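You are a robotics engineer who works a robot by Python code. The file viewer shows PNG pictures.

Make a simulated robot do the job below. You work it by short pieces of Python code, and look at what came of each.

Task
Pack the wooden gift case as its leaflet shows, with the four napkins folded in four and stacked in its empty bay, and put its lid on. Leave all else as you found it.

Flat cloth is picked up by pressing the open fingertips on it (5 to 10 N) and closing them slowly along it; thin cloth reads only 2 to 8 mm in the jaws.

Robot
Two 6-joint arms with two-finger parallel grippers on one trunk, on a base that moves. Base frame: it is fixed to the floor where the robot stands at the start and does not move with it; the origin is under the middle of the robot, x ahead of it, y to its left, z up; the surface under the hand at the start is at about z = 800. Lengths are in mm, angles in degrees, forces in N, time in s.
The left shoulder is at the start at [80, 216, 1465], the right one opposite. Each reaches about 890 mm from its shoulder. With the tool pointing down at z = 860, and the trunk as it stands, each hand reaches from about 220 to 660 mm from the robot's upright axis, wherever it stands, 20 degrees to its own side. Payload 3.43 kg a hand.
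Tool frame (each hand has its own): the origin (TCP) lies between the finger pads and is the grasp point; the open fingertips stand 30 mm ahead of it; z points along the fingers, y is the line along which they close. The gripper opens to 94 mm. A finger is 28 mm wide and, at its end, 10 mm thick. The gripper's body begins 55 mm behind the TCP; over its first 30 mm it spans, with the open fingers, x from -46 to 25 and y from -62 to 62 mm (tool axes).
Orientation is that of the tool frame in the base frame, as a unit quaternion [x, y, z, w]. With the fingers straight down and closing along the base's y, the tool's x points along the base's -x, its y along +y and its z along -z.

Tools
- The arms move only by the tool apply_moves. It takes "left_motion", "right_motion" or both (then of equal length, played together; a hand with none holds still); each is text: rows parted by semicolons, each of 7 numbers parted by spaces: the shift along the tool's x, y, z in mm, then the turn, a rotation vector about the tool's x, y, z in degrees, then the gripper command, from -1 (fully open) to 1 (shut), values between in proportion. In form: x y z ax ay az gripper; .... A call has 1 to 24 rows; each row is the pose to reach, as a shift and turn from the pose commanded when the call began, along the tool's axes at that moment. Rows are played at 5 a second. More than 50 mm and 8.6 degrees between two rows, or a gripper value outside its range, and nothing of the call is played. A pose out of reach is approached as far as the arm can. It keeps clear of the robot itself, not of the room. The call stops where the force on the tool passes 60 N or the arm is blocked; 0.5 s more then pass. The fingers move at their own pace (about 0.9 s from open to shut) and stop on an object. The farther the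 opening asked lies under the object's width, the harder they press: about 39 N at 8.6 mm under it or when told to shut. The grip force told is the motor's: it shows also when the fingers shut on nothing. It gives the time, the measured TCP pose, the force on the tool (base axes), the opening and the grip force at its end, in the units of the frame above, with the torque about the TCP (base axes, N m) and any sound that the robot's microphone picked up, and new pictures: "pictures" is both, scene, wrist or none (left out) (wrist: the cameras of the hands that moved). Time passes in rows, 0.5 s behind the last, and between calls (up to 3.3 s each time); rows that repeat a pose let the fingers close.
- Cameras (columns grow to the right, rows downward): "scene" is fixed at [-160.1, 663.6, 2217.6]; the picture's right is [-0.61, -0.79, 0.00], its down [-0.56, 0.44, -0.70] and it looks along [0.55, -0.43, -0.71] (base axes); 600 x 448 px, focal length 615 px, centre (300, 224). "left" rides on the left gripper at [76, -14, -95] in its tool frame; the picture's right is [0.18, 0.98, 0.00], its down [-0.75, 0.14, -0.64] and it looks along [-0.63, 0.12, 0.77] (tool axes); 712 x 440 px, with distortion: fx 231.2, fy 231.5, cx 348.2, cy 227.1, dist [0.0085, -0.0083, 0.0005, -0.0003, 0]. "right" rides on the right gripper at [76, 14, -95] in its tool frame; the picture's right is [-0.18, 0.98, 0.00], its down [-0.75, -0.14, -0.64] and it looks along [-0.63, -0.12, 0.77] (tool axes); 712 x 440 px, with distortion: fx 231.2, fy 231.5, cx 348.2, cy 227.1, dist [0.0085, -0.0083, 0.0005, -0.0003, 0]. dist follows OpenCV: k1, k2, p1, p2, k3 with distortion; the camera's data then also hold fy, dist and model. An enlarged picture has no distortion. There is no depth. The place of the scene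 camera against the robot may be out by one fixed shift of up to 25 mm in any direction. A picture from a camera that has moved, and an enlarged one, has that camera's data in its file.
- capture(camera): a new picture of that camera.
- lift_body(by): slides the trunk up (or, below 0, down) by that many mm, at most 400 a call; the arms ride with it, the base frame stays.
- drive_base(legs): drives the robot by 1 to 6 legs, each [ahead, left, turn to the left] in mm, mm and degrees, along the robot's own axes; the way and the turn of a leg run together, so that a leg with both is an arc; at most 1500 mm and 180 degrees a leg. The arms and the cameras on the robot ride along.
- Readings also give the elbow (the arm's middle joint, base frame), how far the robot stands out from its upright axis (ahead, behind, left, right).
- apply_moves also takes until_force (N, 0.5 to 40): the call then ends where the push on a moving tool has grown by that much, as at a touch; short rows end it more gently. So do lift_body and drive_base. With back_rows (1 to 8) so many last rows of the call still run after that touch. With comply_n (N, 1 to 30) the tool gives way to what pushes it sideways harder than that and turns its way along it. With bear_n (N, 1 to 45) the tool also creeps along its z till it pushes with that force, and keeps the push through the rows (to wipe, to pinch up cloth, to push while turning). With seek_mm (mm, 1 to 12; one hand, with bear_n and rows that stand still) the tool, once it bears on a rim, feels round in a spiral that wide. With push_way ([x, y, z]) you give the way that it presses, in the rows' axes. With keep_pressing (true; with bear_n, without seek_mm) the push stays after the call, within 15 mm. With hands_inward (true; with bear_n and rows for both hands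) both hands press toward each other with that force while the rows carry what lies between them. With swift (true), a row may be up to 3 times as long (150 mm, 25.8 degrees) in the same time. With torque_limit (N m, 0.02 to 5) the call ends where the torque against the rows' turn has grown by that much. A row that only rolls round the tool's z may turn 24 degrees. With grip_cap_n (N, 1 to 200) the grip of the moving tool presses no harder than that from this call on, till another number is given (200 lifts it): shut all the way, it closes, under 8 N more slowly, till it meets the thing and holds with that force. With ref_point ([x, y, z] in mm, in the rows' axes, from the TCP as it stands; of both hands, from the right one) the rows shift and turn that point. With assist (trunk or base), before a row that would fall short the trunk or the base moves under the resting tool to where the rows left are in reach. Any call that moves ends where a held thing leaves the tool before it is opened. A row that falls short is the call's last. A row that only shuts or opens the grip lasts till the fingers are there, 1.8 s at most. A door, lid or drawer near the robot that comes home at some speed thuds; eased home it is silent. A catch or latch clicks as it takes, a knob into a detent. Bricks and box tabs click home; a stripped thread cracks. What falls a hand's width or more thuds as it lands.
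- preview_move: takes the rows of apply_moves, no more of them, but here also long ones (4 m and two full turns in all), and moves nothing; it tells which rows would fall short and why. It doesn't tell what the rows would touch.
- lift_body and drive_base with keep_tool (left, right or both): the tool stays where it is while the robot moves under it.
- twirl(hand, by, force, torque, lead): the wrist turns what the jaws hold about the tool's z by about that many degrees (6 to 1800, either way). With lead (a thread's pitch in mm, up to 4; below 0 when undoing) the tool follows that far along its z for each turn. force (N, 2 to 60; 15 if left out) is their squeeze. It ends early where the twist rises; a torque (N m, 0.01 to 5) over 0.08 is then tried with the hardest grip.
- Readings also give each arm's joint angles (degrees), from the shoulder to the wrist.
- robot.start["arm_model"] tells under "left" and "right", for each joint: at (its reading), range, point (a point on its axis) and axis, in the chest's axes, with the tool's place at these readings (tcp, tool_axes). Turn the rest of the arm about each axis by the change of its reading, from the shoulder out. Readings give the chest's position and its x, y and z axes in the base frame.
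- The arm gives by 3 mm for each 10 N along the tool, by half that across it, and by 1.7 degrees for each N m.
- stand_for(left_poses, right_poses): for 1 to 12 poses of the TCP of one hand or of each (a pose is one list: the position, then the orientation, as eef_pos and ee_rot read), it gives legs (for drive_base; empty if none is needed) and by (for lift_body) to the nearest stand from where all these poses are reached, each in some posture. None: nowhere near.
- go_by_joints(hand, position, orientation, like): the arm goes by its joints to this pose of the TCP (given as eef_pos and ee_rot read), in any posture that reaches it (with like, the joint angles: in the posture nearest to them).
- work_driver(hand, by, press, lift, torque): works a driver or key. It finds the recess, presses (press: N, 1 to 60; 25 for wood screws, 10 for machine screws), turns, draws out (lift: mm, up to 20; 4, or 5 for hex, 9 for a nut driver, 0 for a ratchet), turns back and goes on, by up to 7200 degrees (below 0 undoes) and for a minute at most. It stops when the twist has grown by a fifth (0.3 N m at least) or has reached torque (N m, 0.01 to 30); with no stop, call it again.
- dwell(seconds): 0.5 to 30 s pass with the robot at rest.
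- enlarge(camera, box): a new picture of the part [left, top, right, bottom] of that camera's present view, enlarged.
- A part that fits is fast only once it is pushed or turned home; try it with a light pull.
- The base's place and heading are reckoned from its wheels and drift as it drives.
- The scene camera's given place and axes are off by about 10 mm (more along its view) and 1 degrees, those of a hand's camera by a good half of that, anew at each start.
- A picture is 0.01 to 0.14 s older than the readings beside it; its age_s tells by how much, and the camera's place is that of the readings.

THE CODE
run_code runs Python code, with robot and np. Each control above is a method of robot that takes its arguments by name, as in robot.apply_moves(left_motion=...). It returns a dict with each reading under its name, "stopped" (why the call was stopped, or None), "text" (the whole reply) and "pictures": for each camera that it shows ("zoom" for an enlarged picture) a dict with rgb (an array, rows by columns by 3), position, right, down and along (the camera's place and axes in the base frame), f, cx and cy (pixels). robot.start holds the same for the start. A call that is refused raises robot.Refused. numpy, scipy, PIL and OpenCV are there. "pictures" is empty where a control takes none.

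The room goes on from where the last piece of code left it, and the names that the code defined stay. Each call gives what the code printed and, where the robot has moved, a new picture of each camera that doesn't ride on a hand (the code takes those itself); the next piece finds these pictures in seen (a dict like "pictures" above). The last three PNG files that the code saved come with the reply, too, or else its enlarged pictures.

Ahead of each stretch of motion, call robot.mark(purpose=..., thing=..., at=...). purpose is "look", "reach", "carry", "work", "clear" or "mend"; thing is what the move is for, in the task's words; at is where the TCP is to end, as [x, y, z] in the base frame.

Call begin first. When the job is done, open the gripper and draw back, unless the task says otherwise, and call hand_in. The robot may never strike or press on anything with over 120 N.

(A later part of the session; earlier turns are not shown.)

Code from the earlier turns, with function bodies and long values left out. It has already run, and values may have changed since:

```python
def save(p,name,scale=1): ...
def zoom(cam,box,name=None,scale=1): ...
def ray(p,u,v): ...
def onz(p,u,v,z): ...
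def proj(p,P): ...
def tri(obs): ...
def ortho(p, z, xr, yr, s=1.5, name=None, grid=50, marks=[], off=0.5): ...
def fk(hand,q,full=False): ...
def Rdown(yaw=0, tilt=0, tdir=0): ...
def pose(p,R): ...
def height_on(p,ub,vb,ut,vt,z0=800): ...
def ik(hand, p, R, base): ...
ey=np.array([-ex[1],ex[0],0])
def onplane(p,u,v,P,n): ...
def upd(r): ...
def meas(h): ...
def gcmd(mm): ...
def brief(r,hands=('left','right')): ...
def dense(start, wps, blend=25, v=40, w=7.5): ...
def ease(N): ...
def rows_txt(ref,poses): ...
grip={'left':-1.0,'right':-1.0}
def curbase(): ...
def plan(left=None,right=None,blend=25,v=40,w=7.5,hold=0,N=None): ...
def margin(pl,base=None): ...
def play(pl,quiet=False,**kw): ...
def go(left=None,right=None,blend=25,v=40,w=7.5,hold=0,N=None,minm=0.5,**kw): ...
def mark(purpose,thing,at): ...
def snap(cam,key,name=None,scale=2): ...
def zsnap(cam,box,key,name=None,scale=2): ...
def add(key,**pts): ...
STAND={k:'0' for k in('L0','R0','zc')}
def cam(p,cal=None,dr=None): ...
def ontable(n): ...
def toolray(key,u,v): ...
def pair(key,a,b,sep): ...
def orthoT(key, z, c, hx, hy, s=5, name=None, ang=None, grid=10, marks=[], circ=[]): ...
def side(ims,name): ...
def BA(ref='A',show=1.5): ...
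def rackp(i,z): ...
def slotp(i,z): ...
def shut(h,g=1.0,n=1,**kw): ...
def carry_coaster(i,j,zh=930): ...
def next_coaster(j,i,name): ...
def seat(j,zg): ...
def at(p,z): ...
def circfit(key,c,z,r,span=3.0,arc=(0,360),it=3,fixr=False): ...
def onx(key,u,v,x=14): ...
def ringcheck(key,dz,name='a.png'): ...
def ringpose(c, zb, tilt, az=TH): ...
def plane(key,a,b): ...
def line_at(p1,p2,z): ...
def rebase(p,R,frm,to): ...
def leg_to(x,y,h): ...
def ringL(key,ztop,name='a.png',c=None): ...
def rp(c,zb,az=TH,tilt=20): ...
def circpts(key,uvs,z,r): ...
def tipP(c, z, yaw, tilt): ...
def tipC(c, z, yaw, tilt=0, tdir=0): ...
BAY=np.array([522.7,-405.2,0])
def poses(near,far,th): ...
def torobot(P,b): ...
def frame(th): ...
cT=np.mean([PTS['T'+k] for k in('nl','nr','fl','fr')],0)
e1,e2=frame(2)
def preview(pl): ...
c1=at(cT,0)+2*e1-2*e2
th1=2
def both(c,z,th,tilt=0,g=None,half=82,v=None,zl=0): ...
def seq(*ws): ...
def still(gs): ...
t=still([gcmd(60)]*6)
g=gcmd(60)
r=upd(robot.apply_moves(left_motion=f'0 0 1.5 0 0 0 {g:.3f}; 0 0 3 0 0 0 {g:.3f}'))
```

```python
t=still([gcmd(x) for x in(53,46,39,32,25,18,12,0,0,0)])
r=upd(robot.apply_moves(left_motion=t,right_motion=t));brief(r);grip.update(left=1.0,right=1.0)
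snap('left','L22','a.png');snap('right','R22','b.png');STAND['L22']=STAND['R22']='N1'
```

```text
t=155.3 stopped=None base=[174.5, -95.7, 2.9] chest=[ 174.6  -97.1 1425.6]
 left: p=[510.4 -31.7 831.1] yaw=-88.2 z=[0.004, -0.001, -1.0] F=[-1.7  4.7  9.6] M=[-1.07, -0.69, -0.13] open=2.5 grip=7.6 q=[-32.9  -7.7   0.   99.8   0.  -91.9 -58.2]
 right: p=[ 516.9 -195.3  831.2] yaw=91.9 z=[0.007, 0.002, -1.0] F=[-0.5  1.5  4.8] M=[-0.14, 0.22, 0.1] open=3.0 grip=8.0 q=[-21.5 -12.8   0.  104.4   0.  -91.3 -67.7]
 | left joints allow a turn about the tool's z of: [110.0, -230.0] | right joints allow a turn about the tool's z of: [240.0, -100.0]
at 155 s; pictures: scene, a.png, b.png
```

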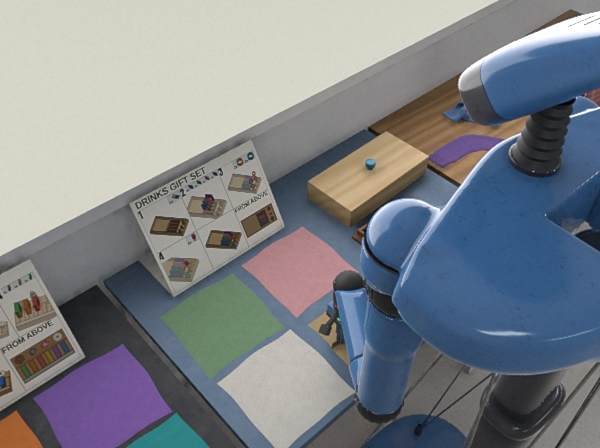

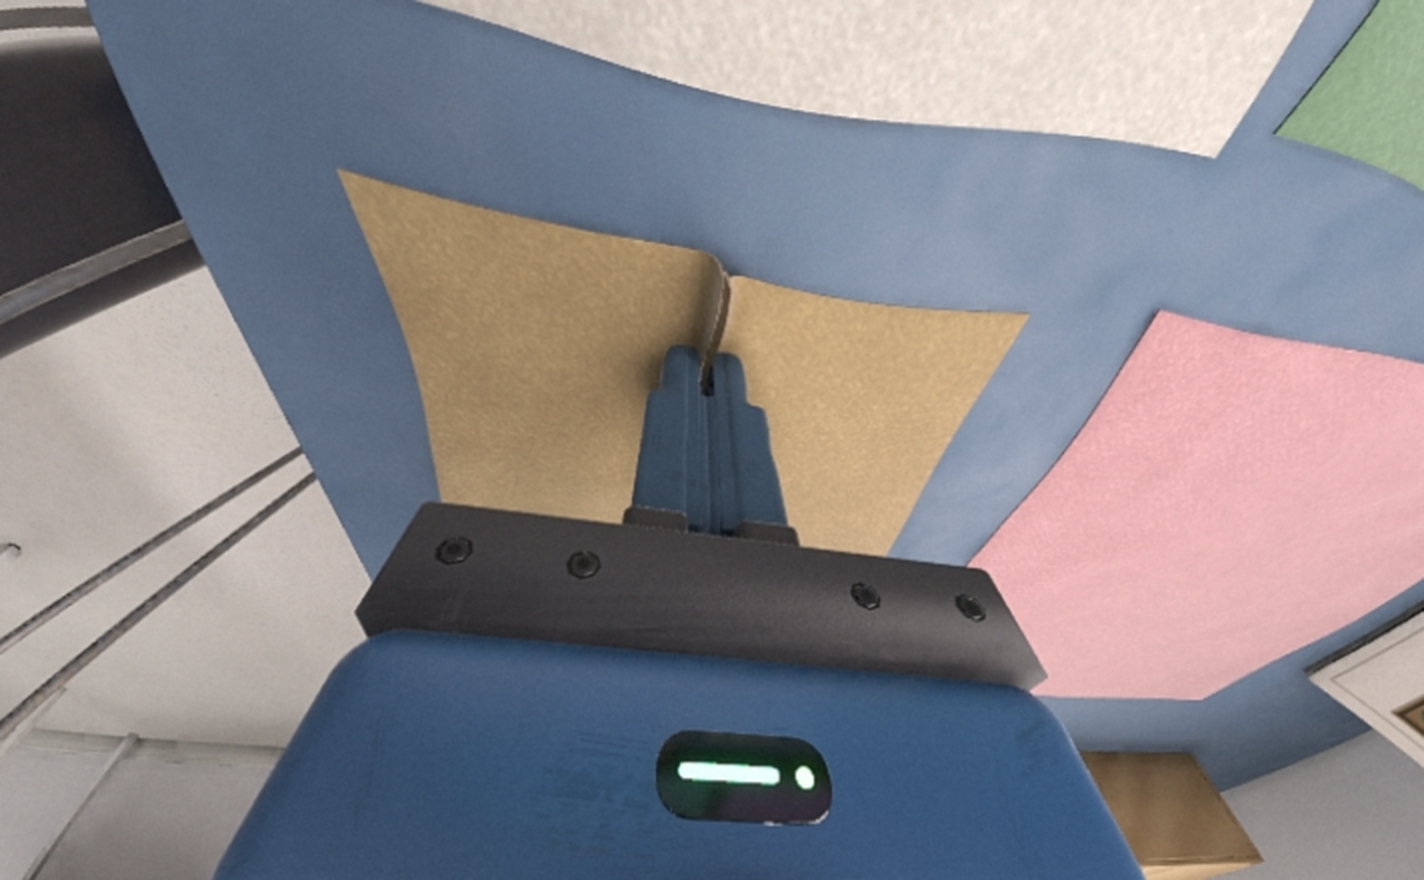

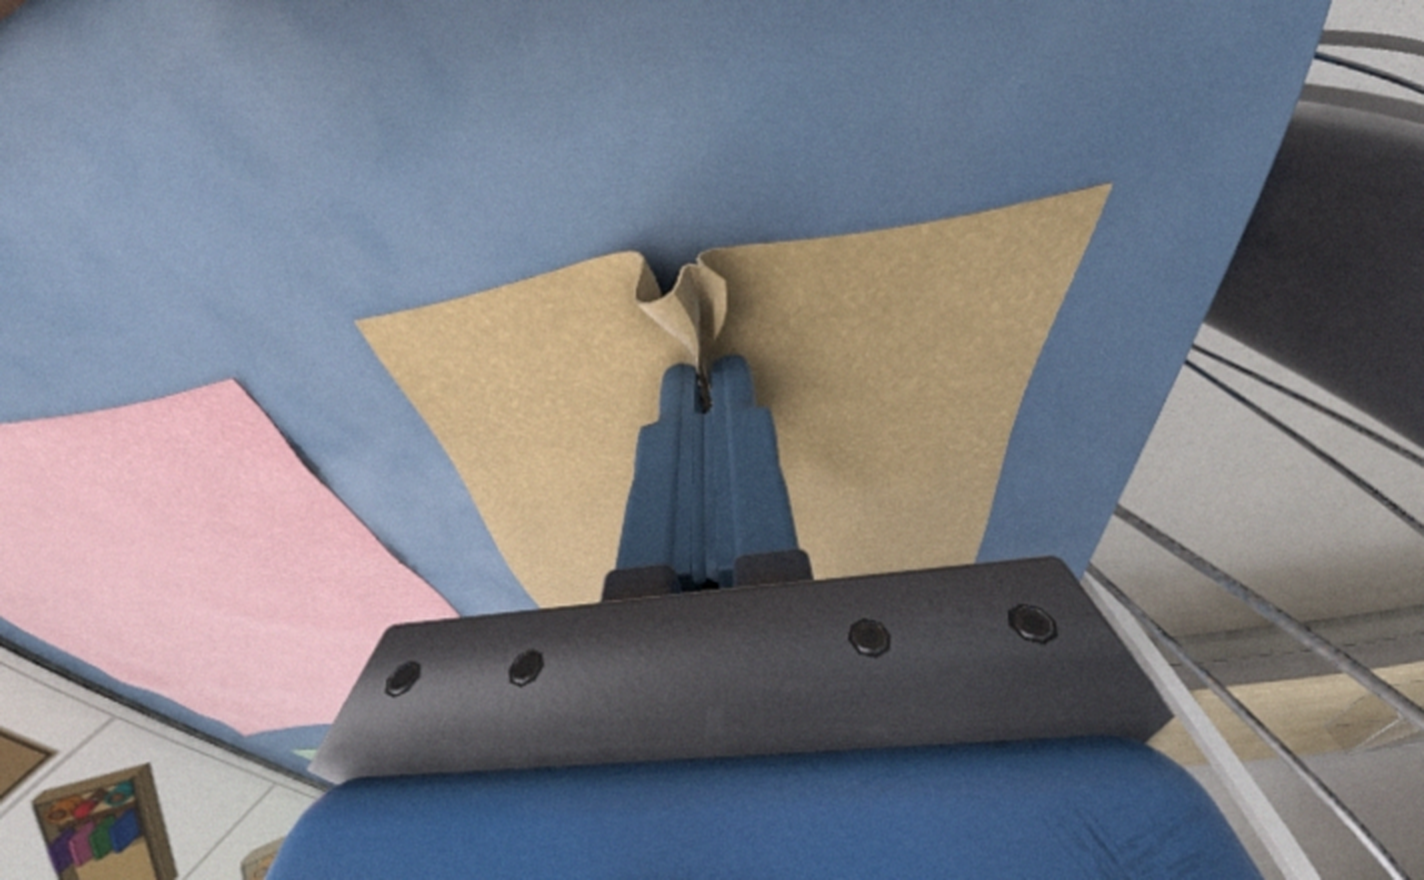

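```python
mark('work','tan napkin',at(c1-15*e1,845))
r=go(**seq(both(c1+4*e1,835,th1,0,1,v=15),both(c1+45*e1,900,th1,6,1,v=25),both(c1+105*e1,918,th1,12,1,v=25)),blend=25)
snap('left','L23','a.png');snap('right','R23','b.png');STAND['L23']=STAND['R23']='N1'
zsnap('scene',[260,230,400,370],'S4','c.png');STAND['S4']='A'
```

```text
t=157.7 stopped=None base=[174.5, -95.7, 2.9] chest=[ 175.4  -97.4 1425.6]
 left: p=[611.  -27.8 945.4] yaw=-87.8 z=[0.198, 0.011, -0.98] F=[-2.   3.8  7.2] M=[-1.42, -0.33, -0.28] open=2.5 grip=7.1 q=[ -27.9    2.1    0.   109.3   -5.6 -101.2  -64.3]
 right: p=[ 616.6 -192.   943.7] yaw=92.2 z=[0.197, 0.004, -0.98] F=[ 0.   0.2 -3.1] M=[0.19, -0.09, 0.16] open=2.5 grip=6.6 q=[ -17.7   -2.3    0.   114.    -3.8 -100.8  -72.7]
 | left joints allow a turn about the tool's z of: [100.0, -230.0] | right joints allow a turn about the tool's z of: [240.0, -100.0]
at 159 s; pictures: scene, a.png, b.png, c.png
```

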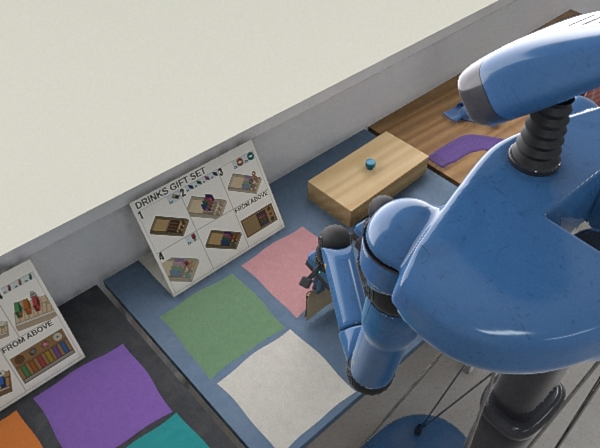

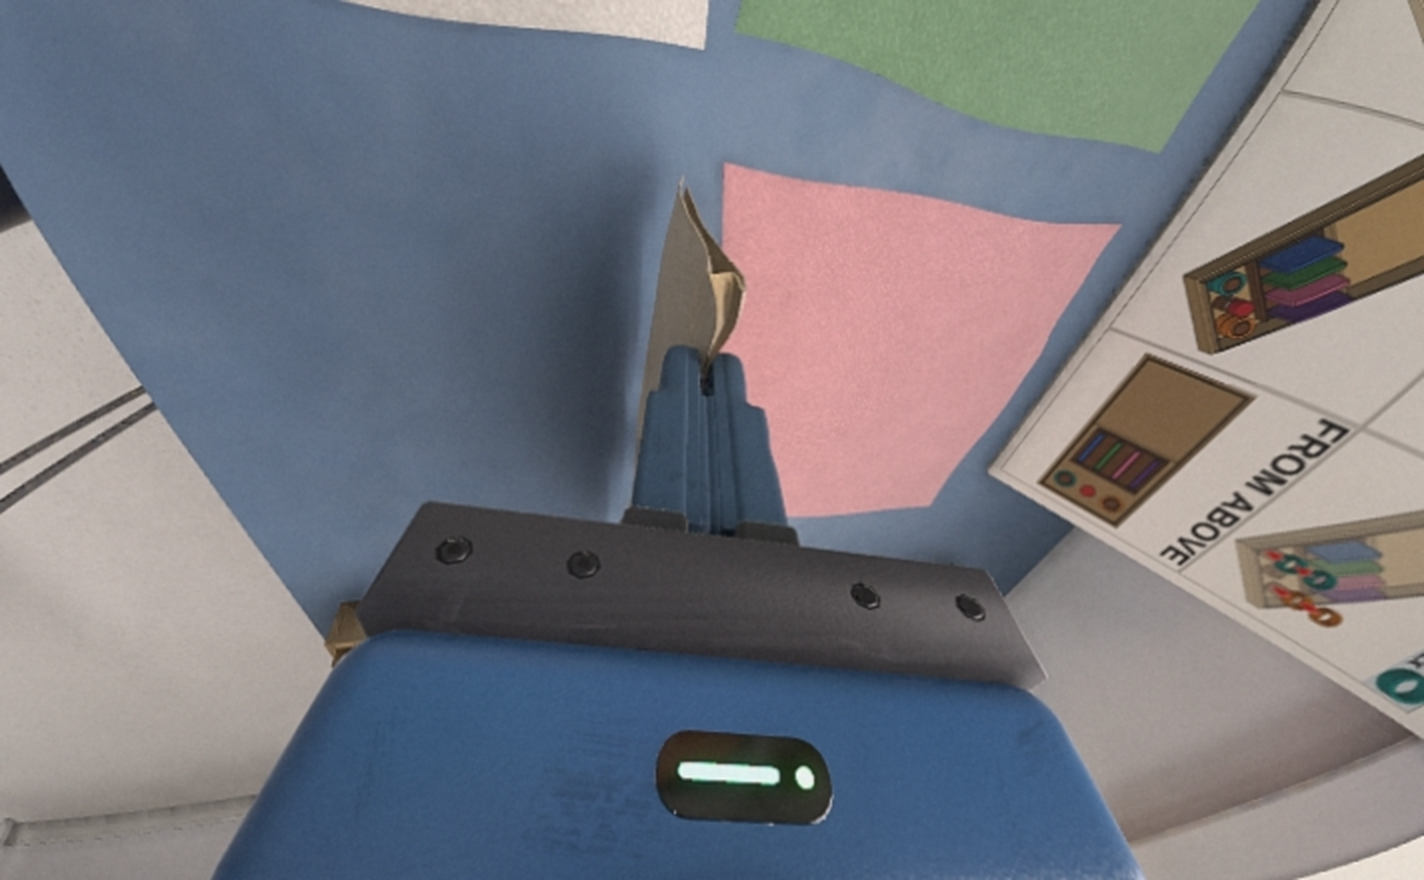

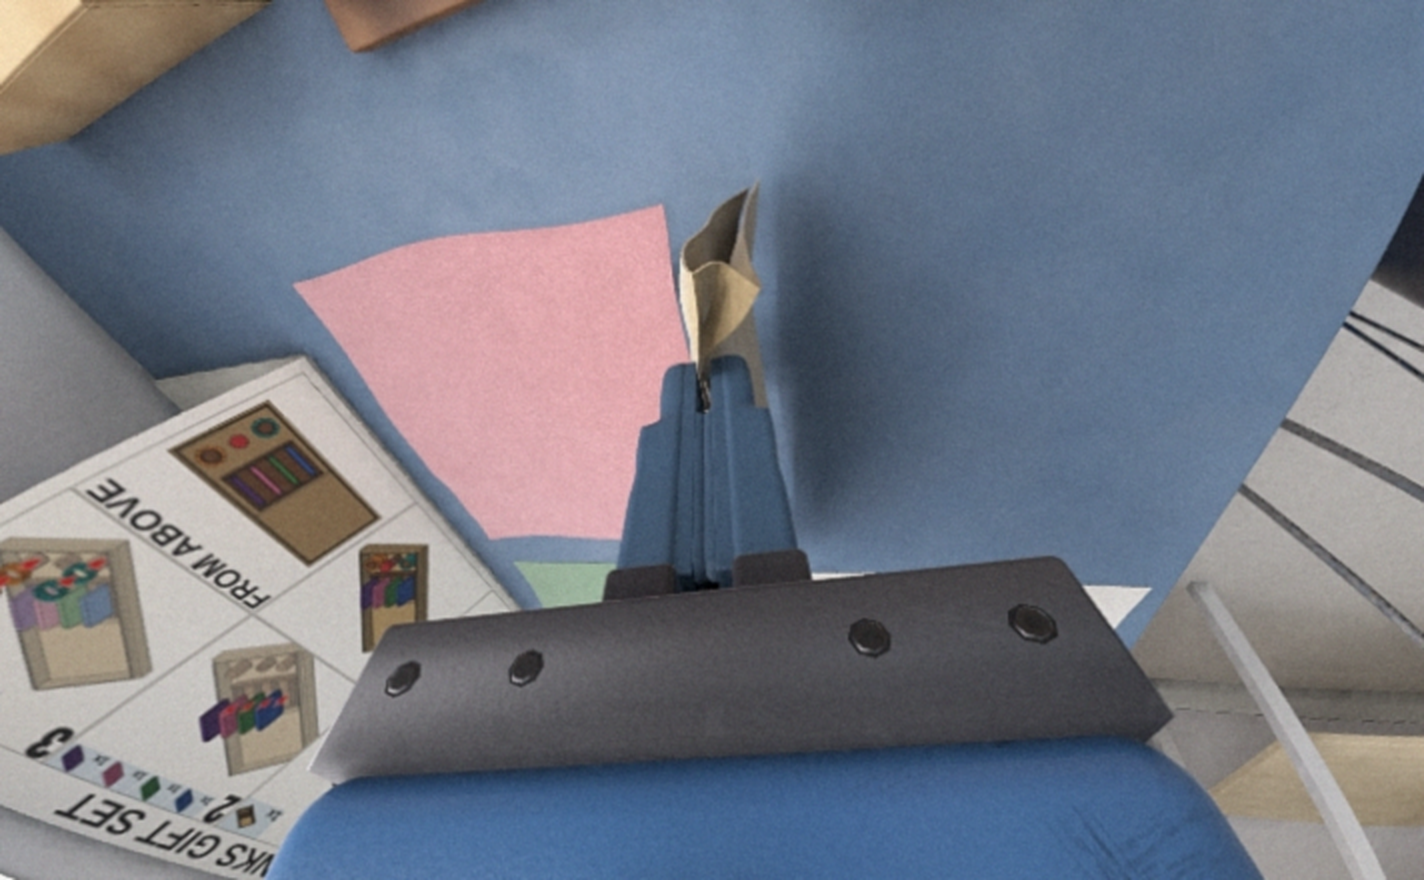

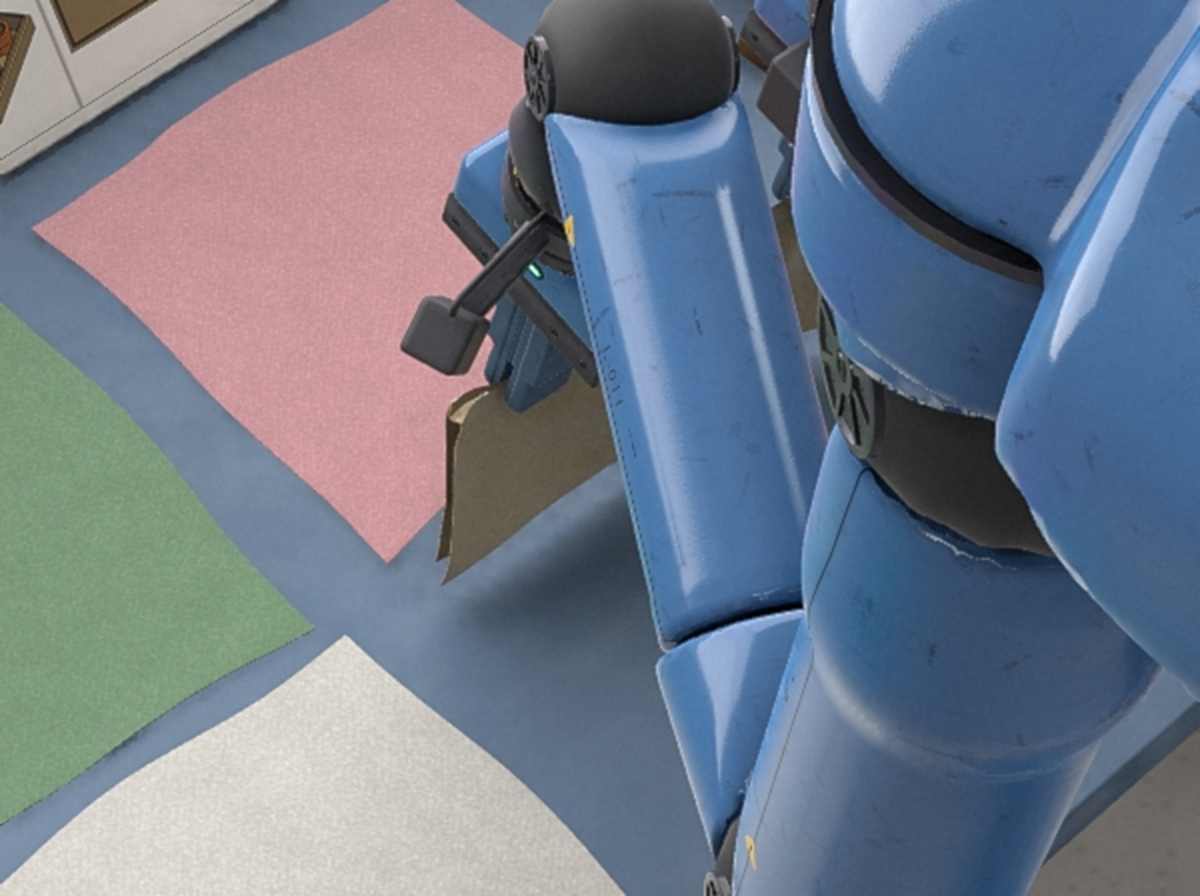

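```python
pl=plan(**seq(both(c1+72*e1,893,th1,16,1),both(c1-15*e1,814,th1,33,1)),v=20,blend=20);print(margin(pl),len(pl['left']))
pl2={h:pl[h]+[both(c1-42*e1,835,th1,25,gcmd(22))[h]] for h in pl}
if preview(pl2):
    r=play(pl)
    snap('left','L24','a.png');snap('right','R24','b.png');STAND['L24']=STAND['R24']='N1'
```

```text
{'left': 15.5, 'right': 16.0} 10
preview: every row is in reach
t=161.3 stopped=None base=[174.5, -95.7, 2.9] chest=[ 175.7  -97.5 1425.6]
 left: p=[480.4 -32.9 838.2] yaw=-88.1 z=[0.547, 0.02, -0.837] F=[-1.1  7.3  6.4] M=[-1.29, -0.11, -0.57] open=2.5 grip=7.7 q=[-55.  -23.6   0.  107.8 -29.1 -66.3 -28.2]
 right: p=[ 485.6 -196.2  837.9] yaw=91.7 z=[0.546, 0.021, -0.837] F=[ 1.4  0.2 -2.5] M=[0.09, 0.02, 0.14] open=2.5 grip=6.1 q=[-42.5 -31.1   0.  112.  -26.2 -58.2 -37. ]
 | left joints allow a turn about the tool's z of: [140.0, -200.0] | right joints allow a turn about the tool's z of: [210.0, -130.0]
at 161 s; pictures: scene, a.png, b.png
```

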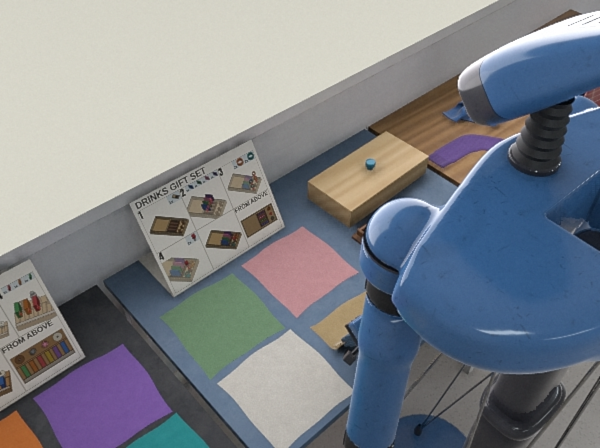

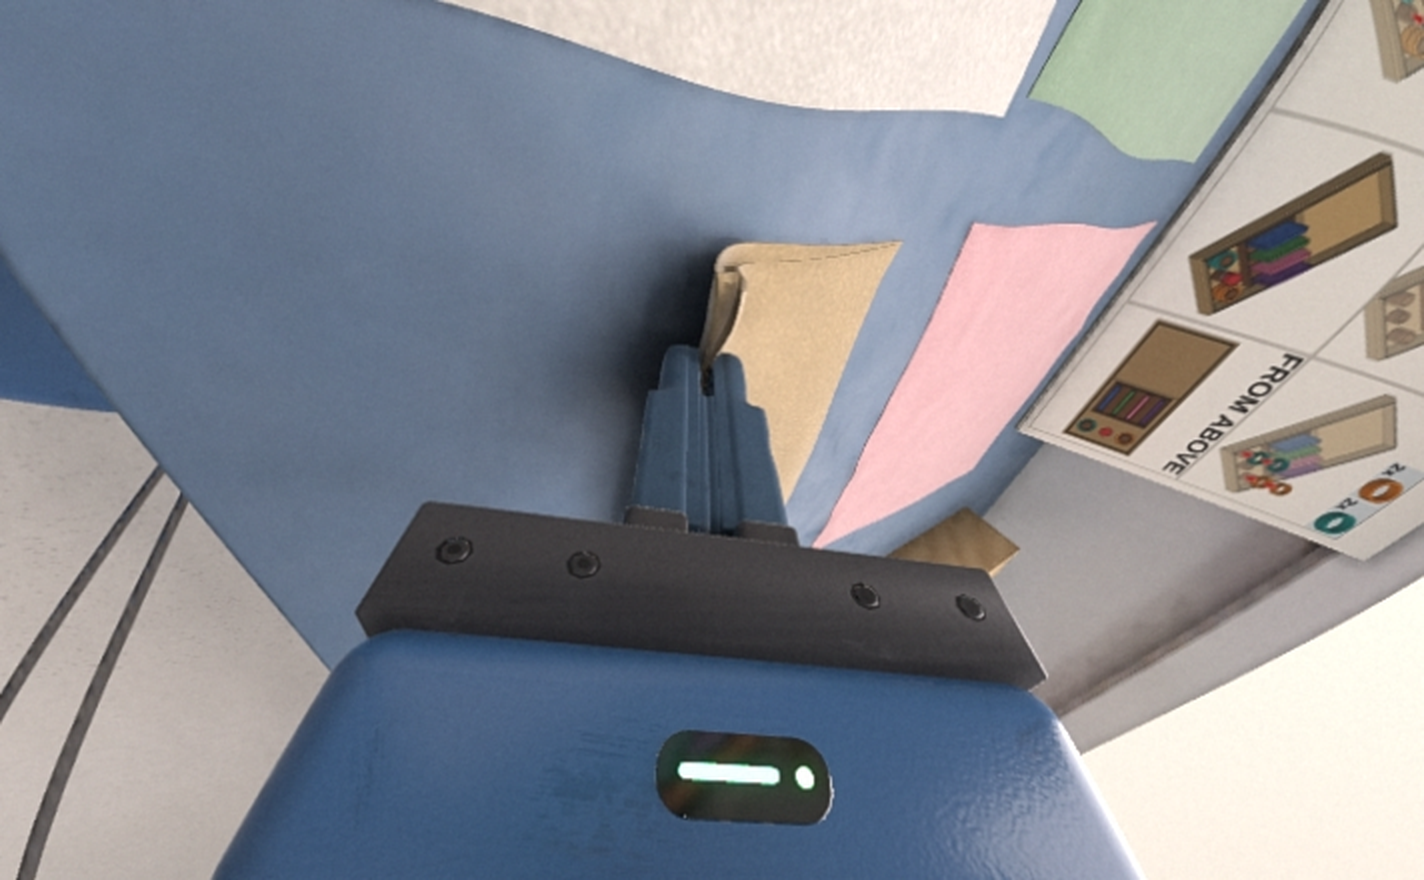

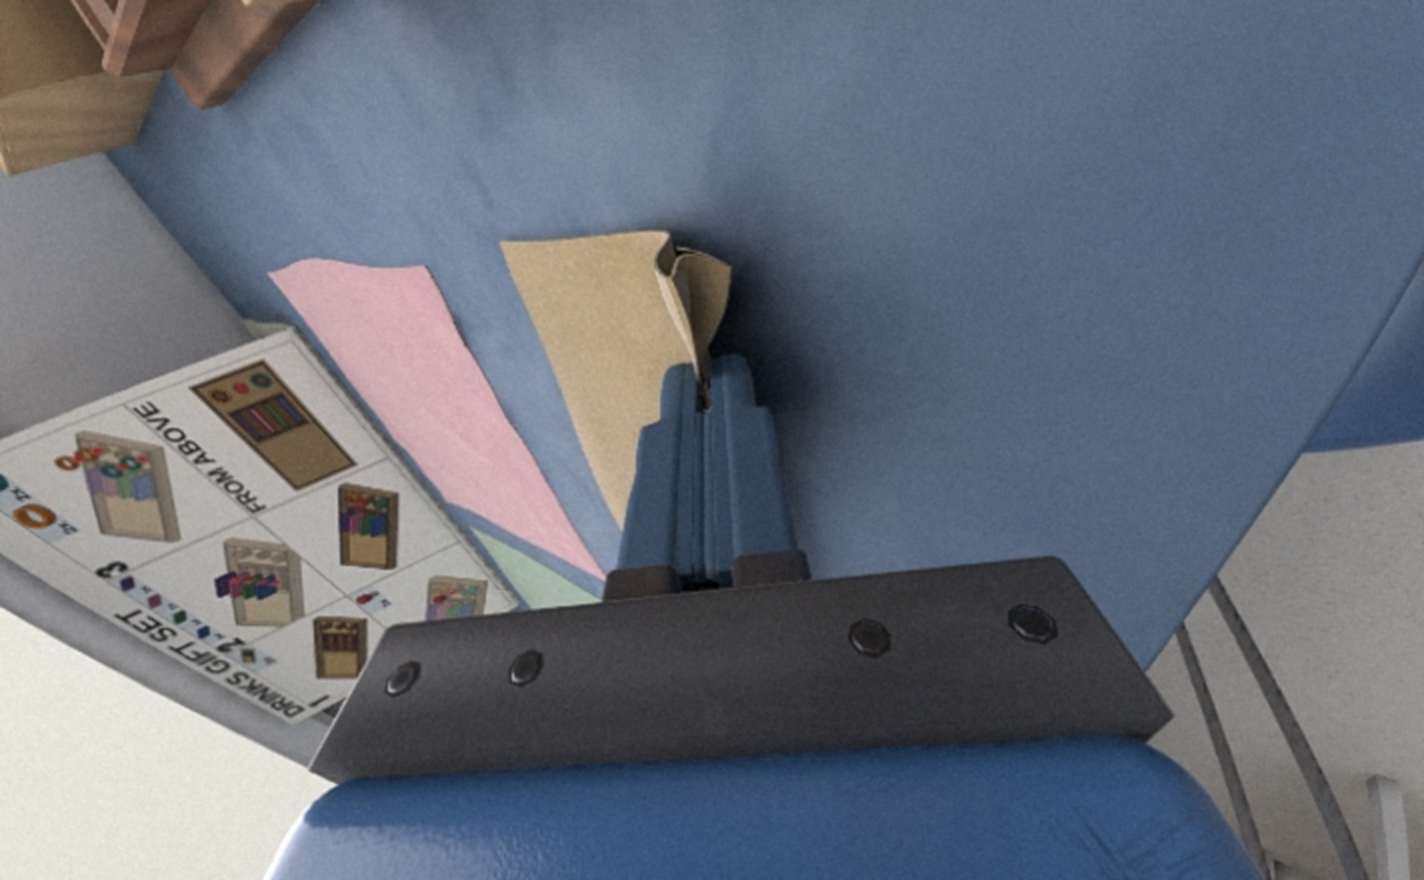

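```python
def open_both(mm):
    t=still([gcmd(mm)]);r=upd(robot.apply_moves(left_motion=t,right_motion=t));grip.update(left=gcmd(mm),right=gcmd(mm));return r
mark('clear','tan napkin',at(c1-42*e1,860))
open_both(20)
w=seq(both(c1-40*e1,830,th1,27,gcmd(22),v=15),both(c1-35*e1,880,th1,15,gcmd(30),v=25))
w['left'].append((*tipC(c1+40*e1+230*e2,900,th1-90,8,th1),gcmd(44)))
w['right'].append((*tipC(c1+25*e1,880,th1,0,th1),gcmd(50)))
pl=plan(**w,blend=25,w=8);print(margin(pl),len(pl['left']))
if preview(pl):
    r=play(pl)
    snap('left','L25','a.png');snap('right','R25','b.png');STAND['L25']=STAND['R25']='N1'
    side([orthoT(k,803,c1+25*e1,100,150,2.4,grid=20,ang=2) for k in('L25','R25')],'c.png')
```

```text
{'left': 13.9, 'right': 8.8} 17
preview: every row is in reach
t=166.0 stopped=None base=[174.5, -95.7, 2.9] chest=[ 175.1  -97.5 1425.6]
 left: p=[540.5 117.8 929.4] yaw=-88.0 z=[0.143, 0.001, -0.99] F=[-1.8  4.6  5.6] M=[-1.03, -0.51, -0.12] open=44.4 grip=0.2 q=[  -3.8  -13.     0.   122.    -0.2 -100.8  -87.2]
 right: p=[ 538.9 -112.1  909.9] yaw=2.1 z=[0.006, -0.002, -1.0] F=[-0.3  0.2 -0.1] M=[-0.11, -0.16, -0.16] open=50.6 grip=0.1 q=[ -33.1   -2.6    0.   108.8   -0.3 -105.9   33.8]
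 | left joints allow a turn about the tool's z of: [80.0, -260.0] | right joints allow a turn about the tool's z of: [130.0, -200.0]
at 166 s; pictures: scene, a.png, b.png, c.png
```

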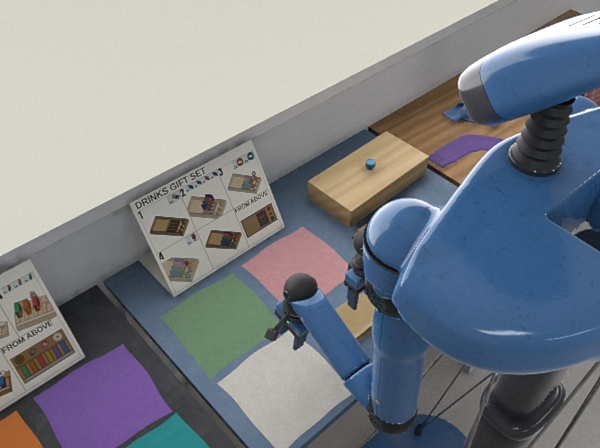

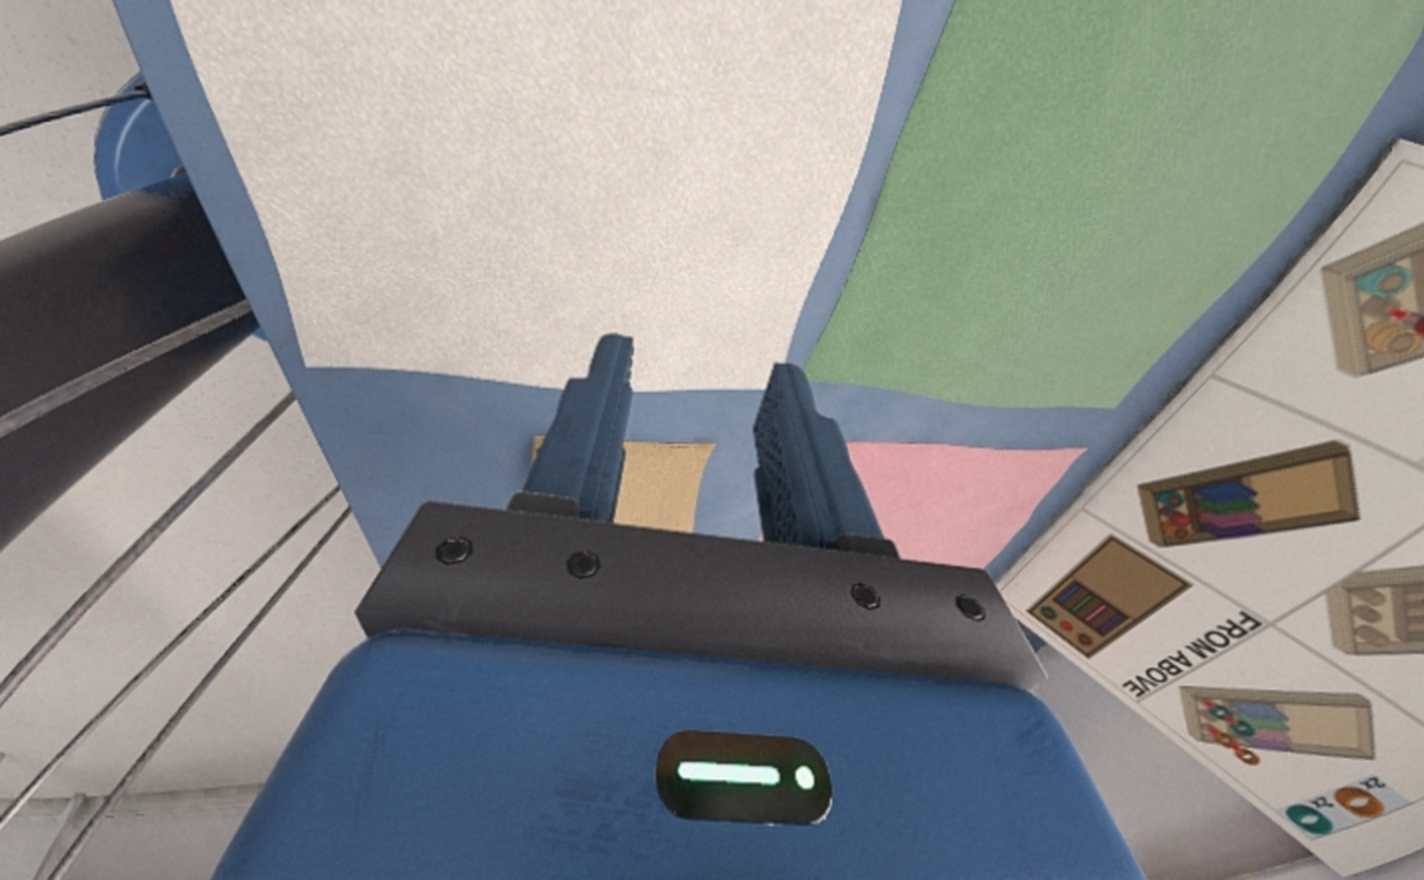

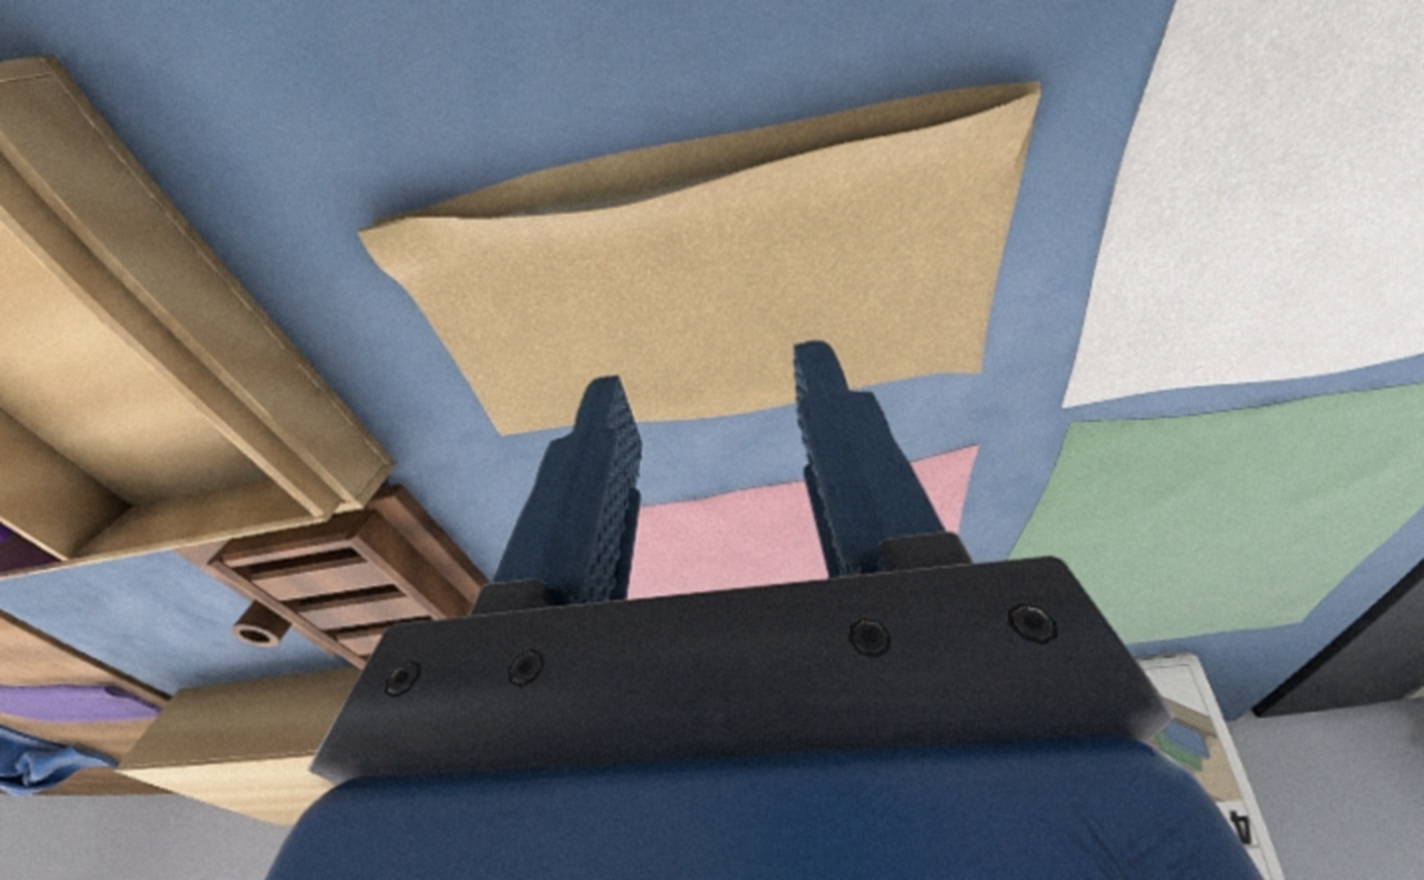

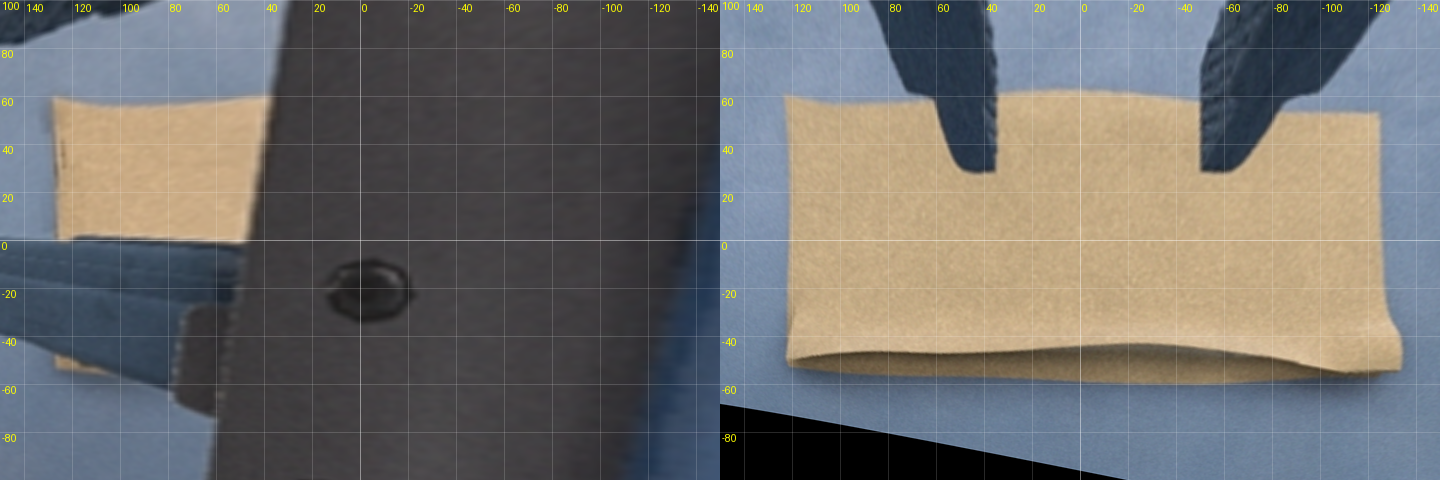

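```python
def pinchrows(op,wait=5,n=7):
    gs=[gcmd(op)]*wait+[gcmd(x) for x in np.linspace(op,8,n+1)[1:]]+[1,1,1]
    return '; '.join(f'0 0 {0.0 if i<wait else 0.12*min(i-wait+1,n+1):.2f} 0 0 0 {g:.3f}' for i,g in enumerate(gs))
c2=c1+28*e1-1*e2
mark('reach','tan napkin',at(c2,833))
r=go(right=[(*tipC(c2,825,th1),gcmd(46),25),(*tipC(c2,806,th1),gcmd(46),12)],blend=10)
mark('work','tan napkin',at(c2,833))
r=upd(robot.apply_moves(right_motion=pinchrows(46),bear_n=8.5));grip['right']=1.0;brief(r,['right'])
snap('right','R26','a.png');STAND['R26']='N1';zsnap('right',[270,100,440,240],'R26a','b.png');STAND['R26a']='N1'
```

```text
t=167.3 stopped=None base=[174.5, -95.7, 2.9] chest=[ 175.4  -97.4 1425.6]
 right: p=[ 541.8 -113.6  836.5] yaw=2.1 z=[-0.004, -0.0, -1.0] F=[ 0.1  0.5 -0.7] M=[-0.02, 0.09, 0.02] open=45.8 grip=0.0 q=[-32.4  -2.8   0.   95.8   0.1 -93.2  33.2]
 | right joints allow a turn about the tool's z of: [130.0, -200.0]
t=172.5 stopped=None base=[174.5, -95.7, 2.9] chest=[ 174.7  -97.4 1425.6]
 right: p=[ 542.2 -113.6  831.5] yaw=1.9 z=[-0.002, 0.006, -1.0] F=[-0.6 -0.2  7.2] M=[0.04, -0.01, -0.22] open=8.5 grip=38.9 q=[-32.2  -2.7   0.   94.8   0.4 -92.   33. ]
 | right joints allow a turn about the tool's z of: [130.0, -200.0]
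at 173 s; pictures: scene, a.png, b.png
```

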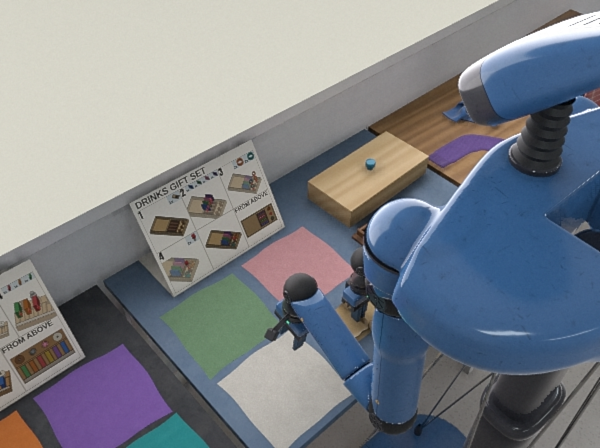

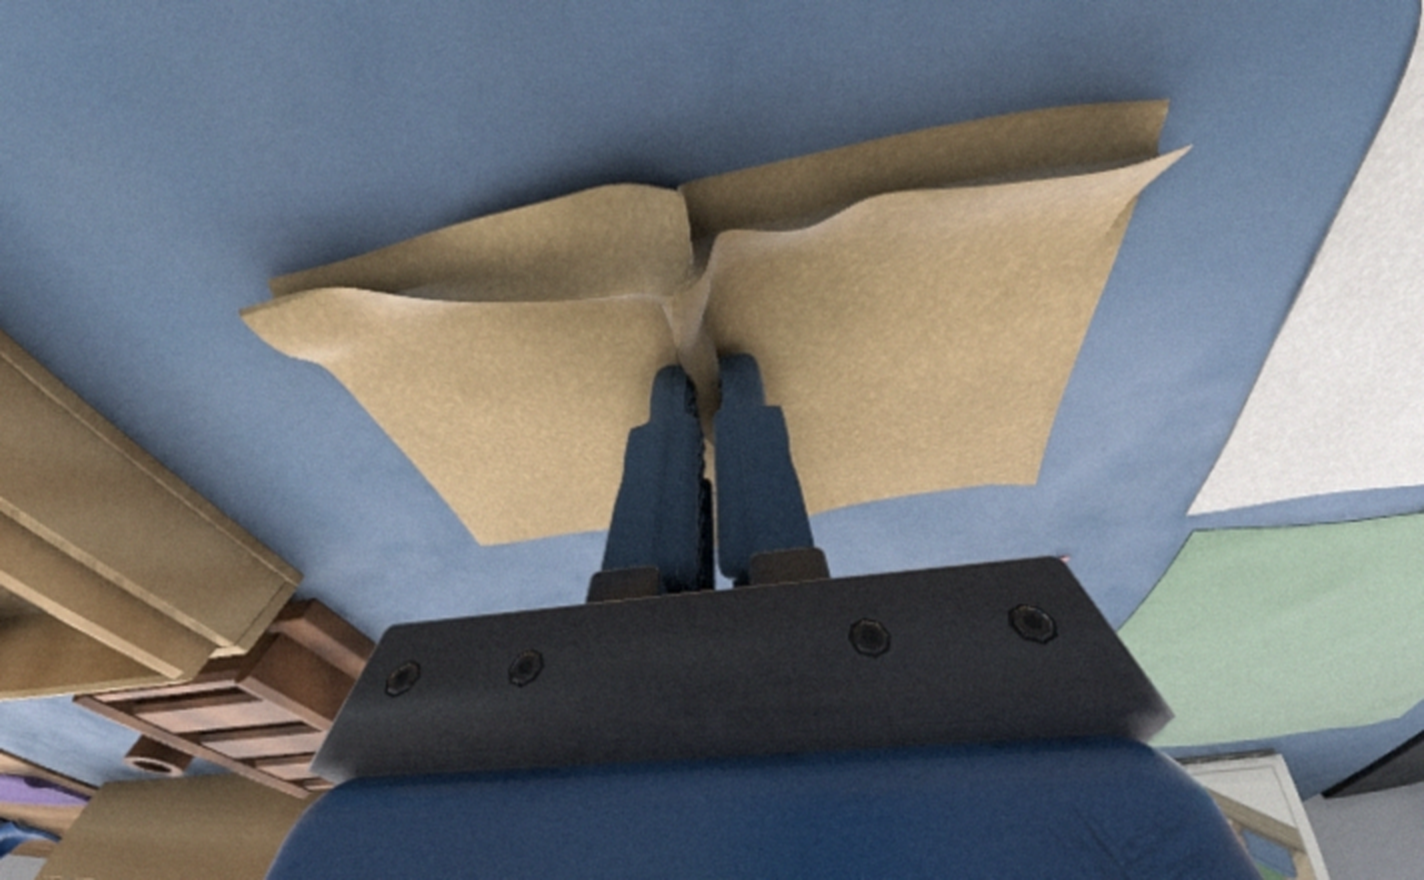

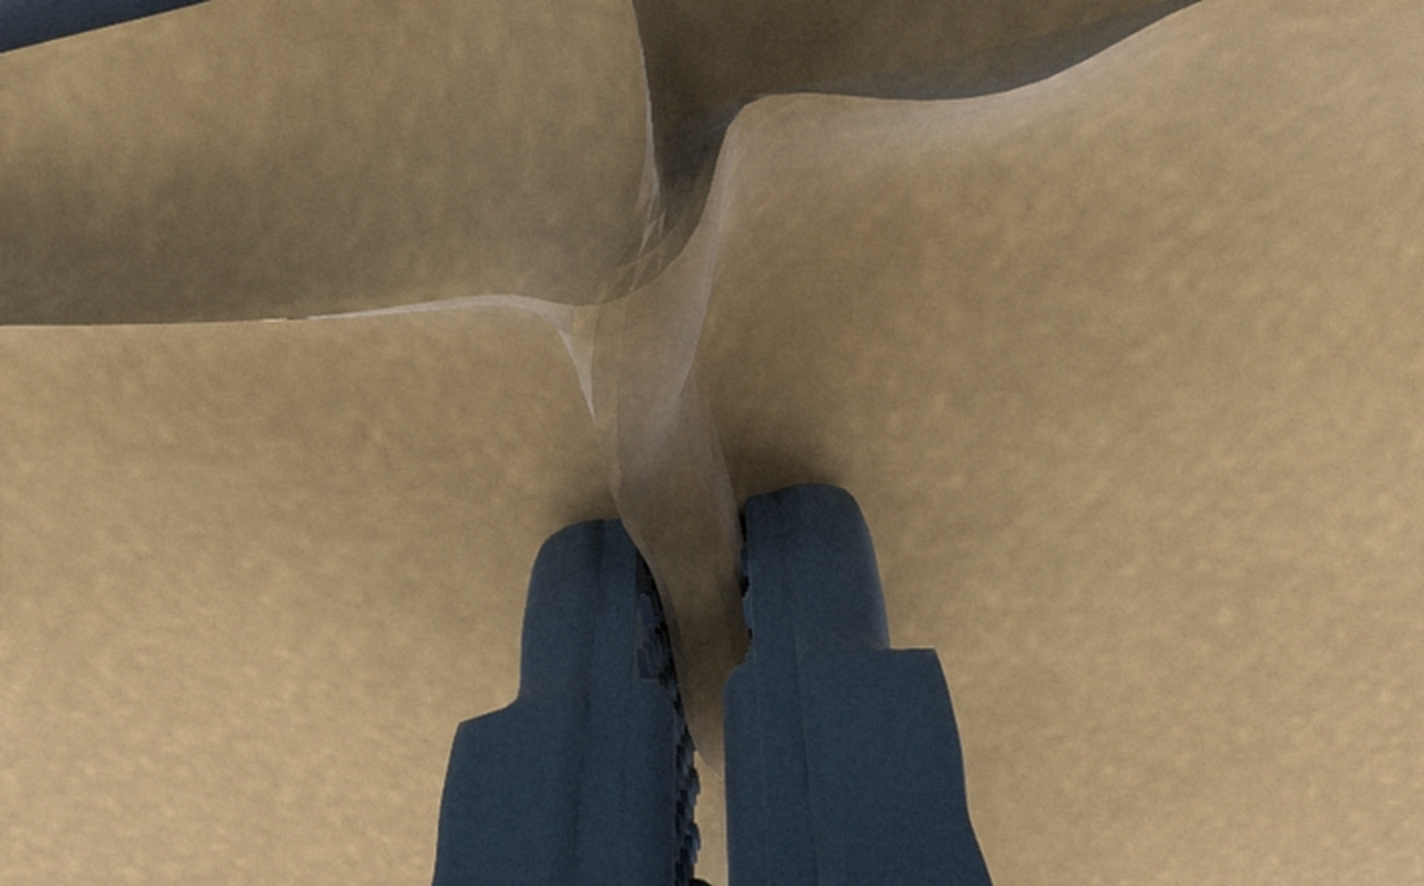

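```python
mark('carry','tan napkin',at(BAY+30*ey,845))
r=go(right=[(*tipC(c2,840,th1),1,15),(*tipC(c2,935,th1,7,th1),1,25)],blend=15)
snap('right','R27','a.png');STAND['R27']='N1';zsnap('scene',[300,250,400,370],'S5','b.png');STAND['S5']='A';snap('left','L27');STAND['L27']='N1'
```

```text
t=174.6 stopped=None base=[174.5, -95.7, 2.9] chest=[ 175.5  -97.4 1425.6]
 right: p=[ 537.6 -112.7  960.9] yaw=1.9 z=[0.124, -0.002, -0.992] F=[-0.5 -0.5  0.1] M=[0.29, 0.13, -0.36] open=8.3 grip=39.2 q=[ -35.7   -3.9    0.   119.3   -4.7 -109.8   34.7]
 | right joints allow a turn about the tool's z of: [130.0, -200.0]
at 175 s; pictures: scene, a.png, b.png
```

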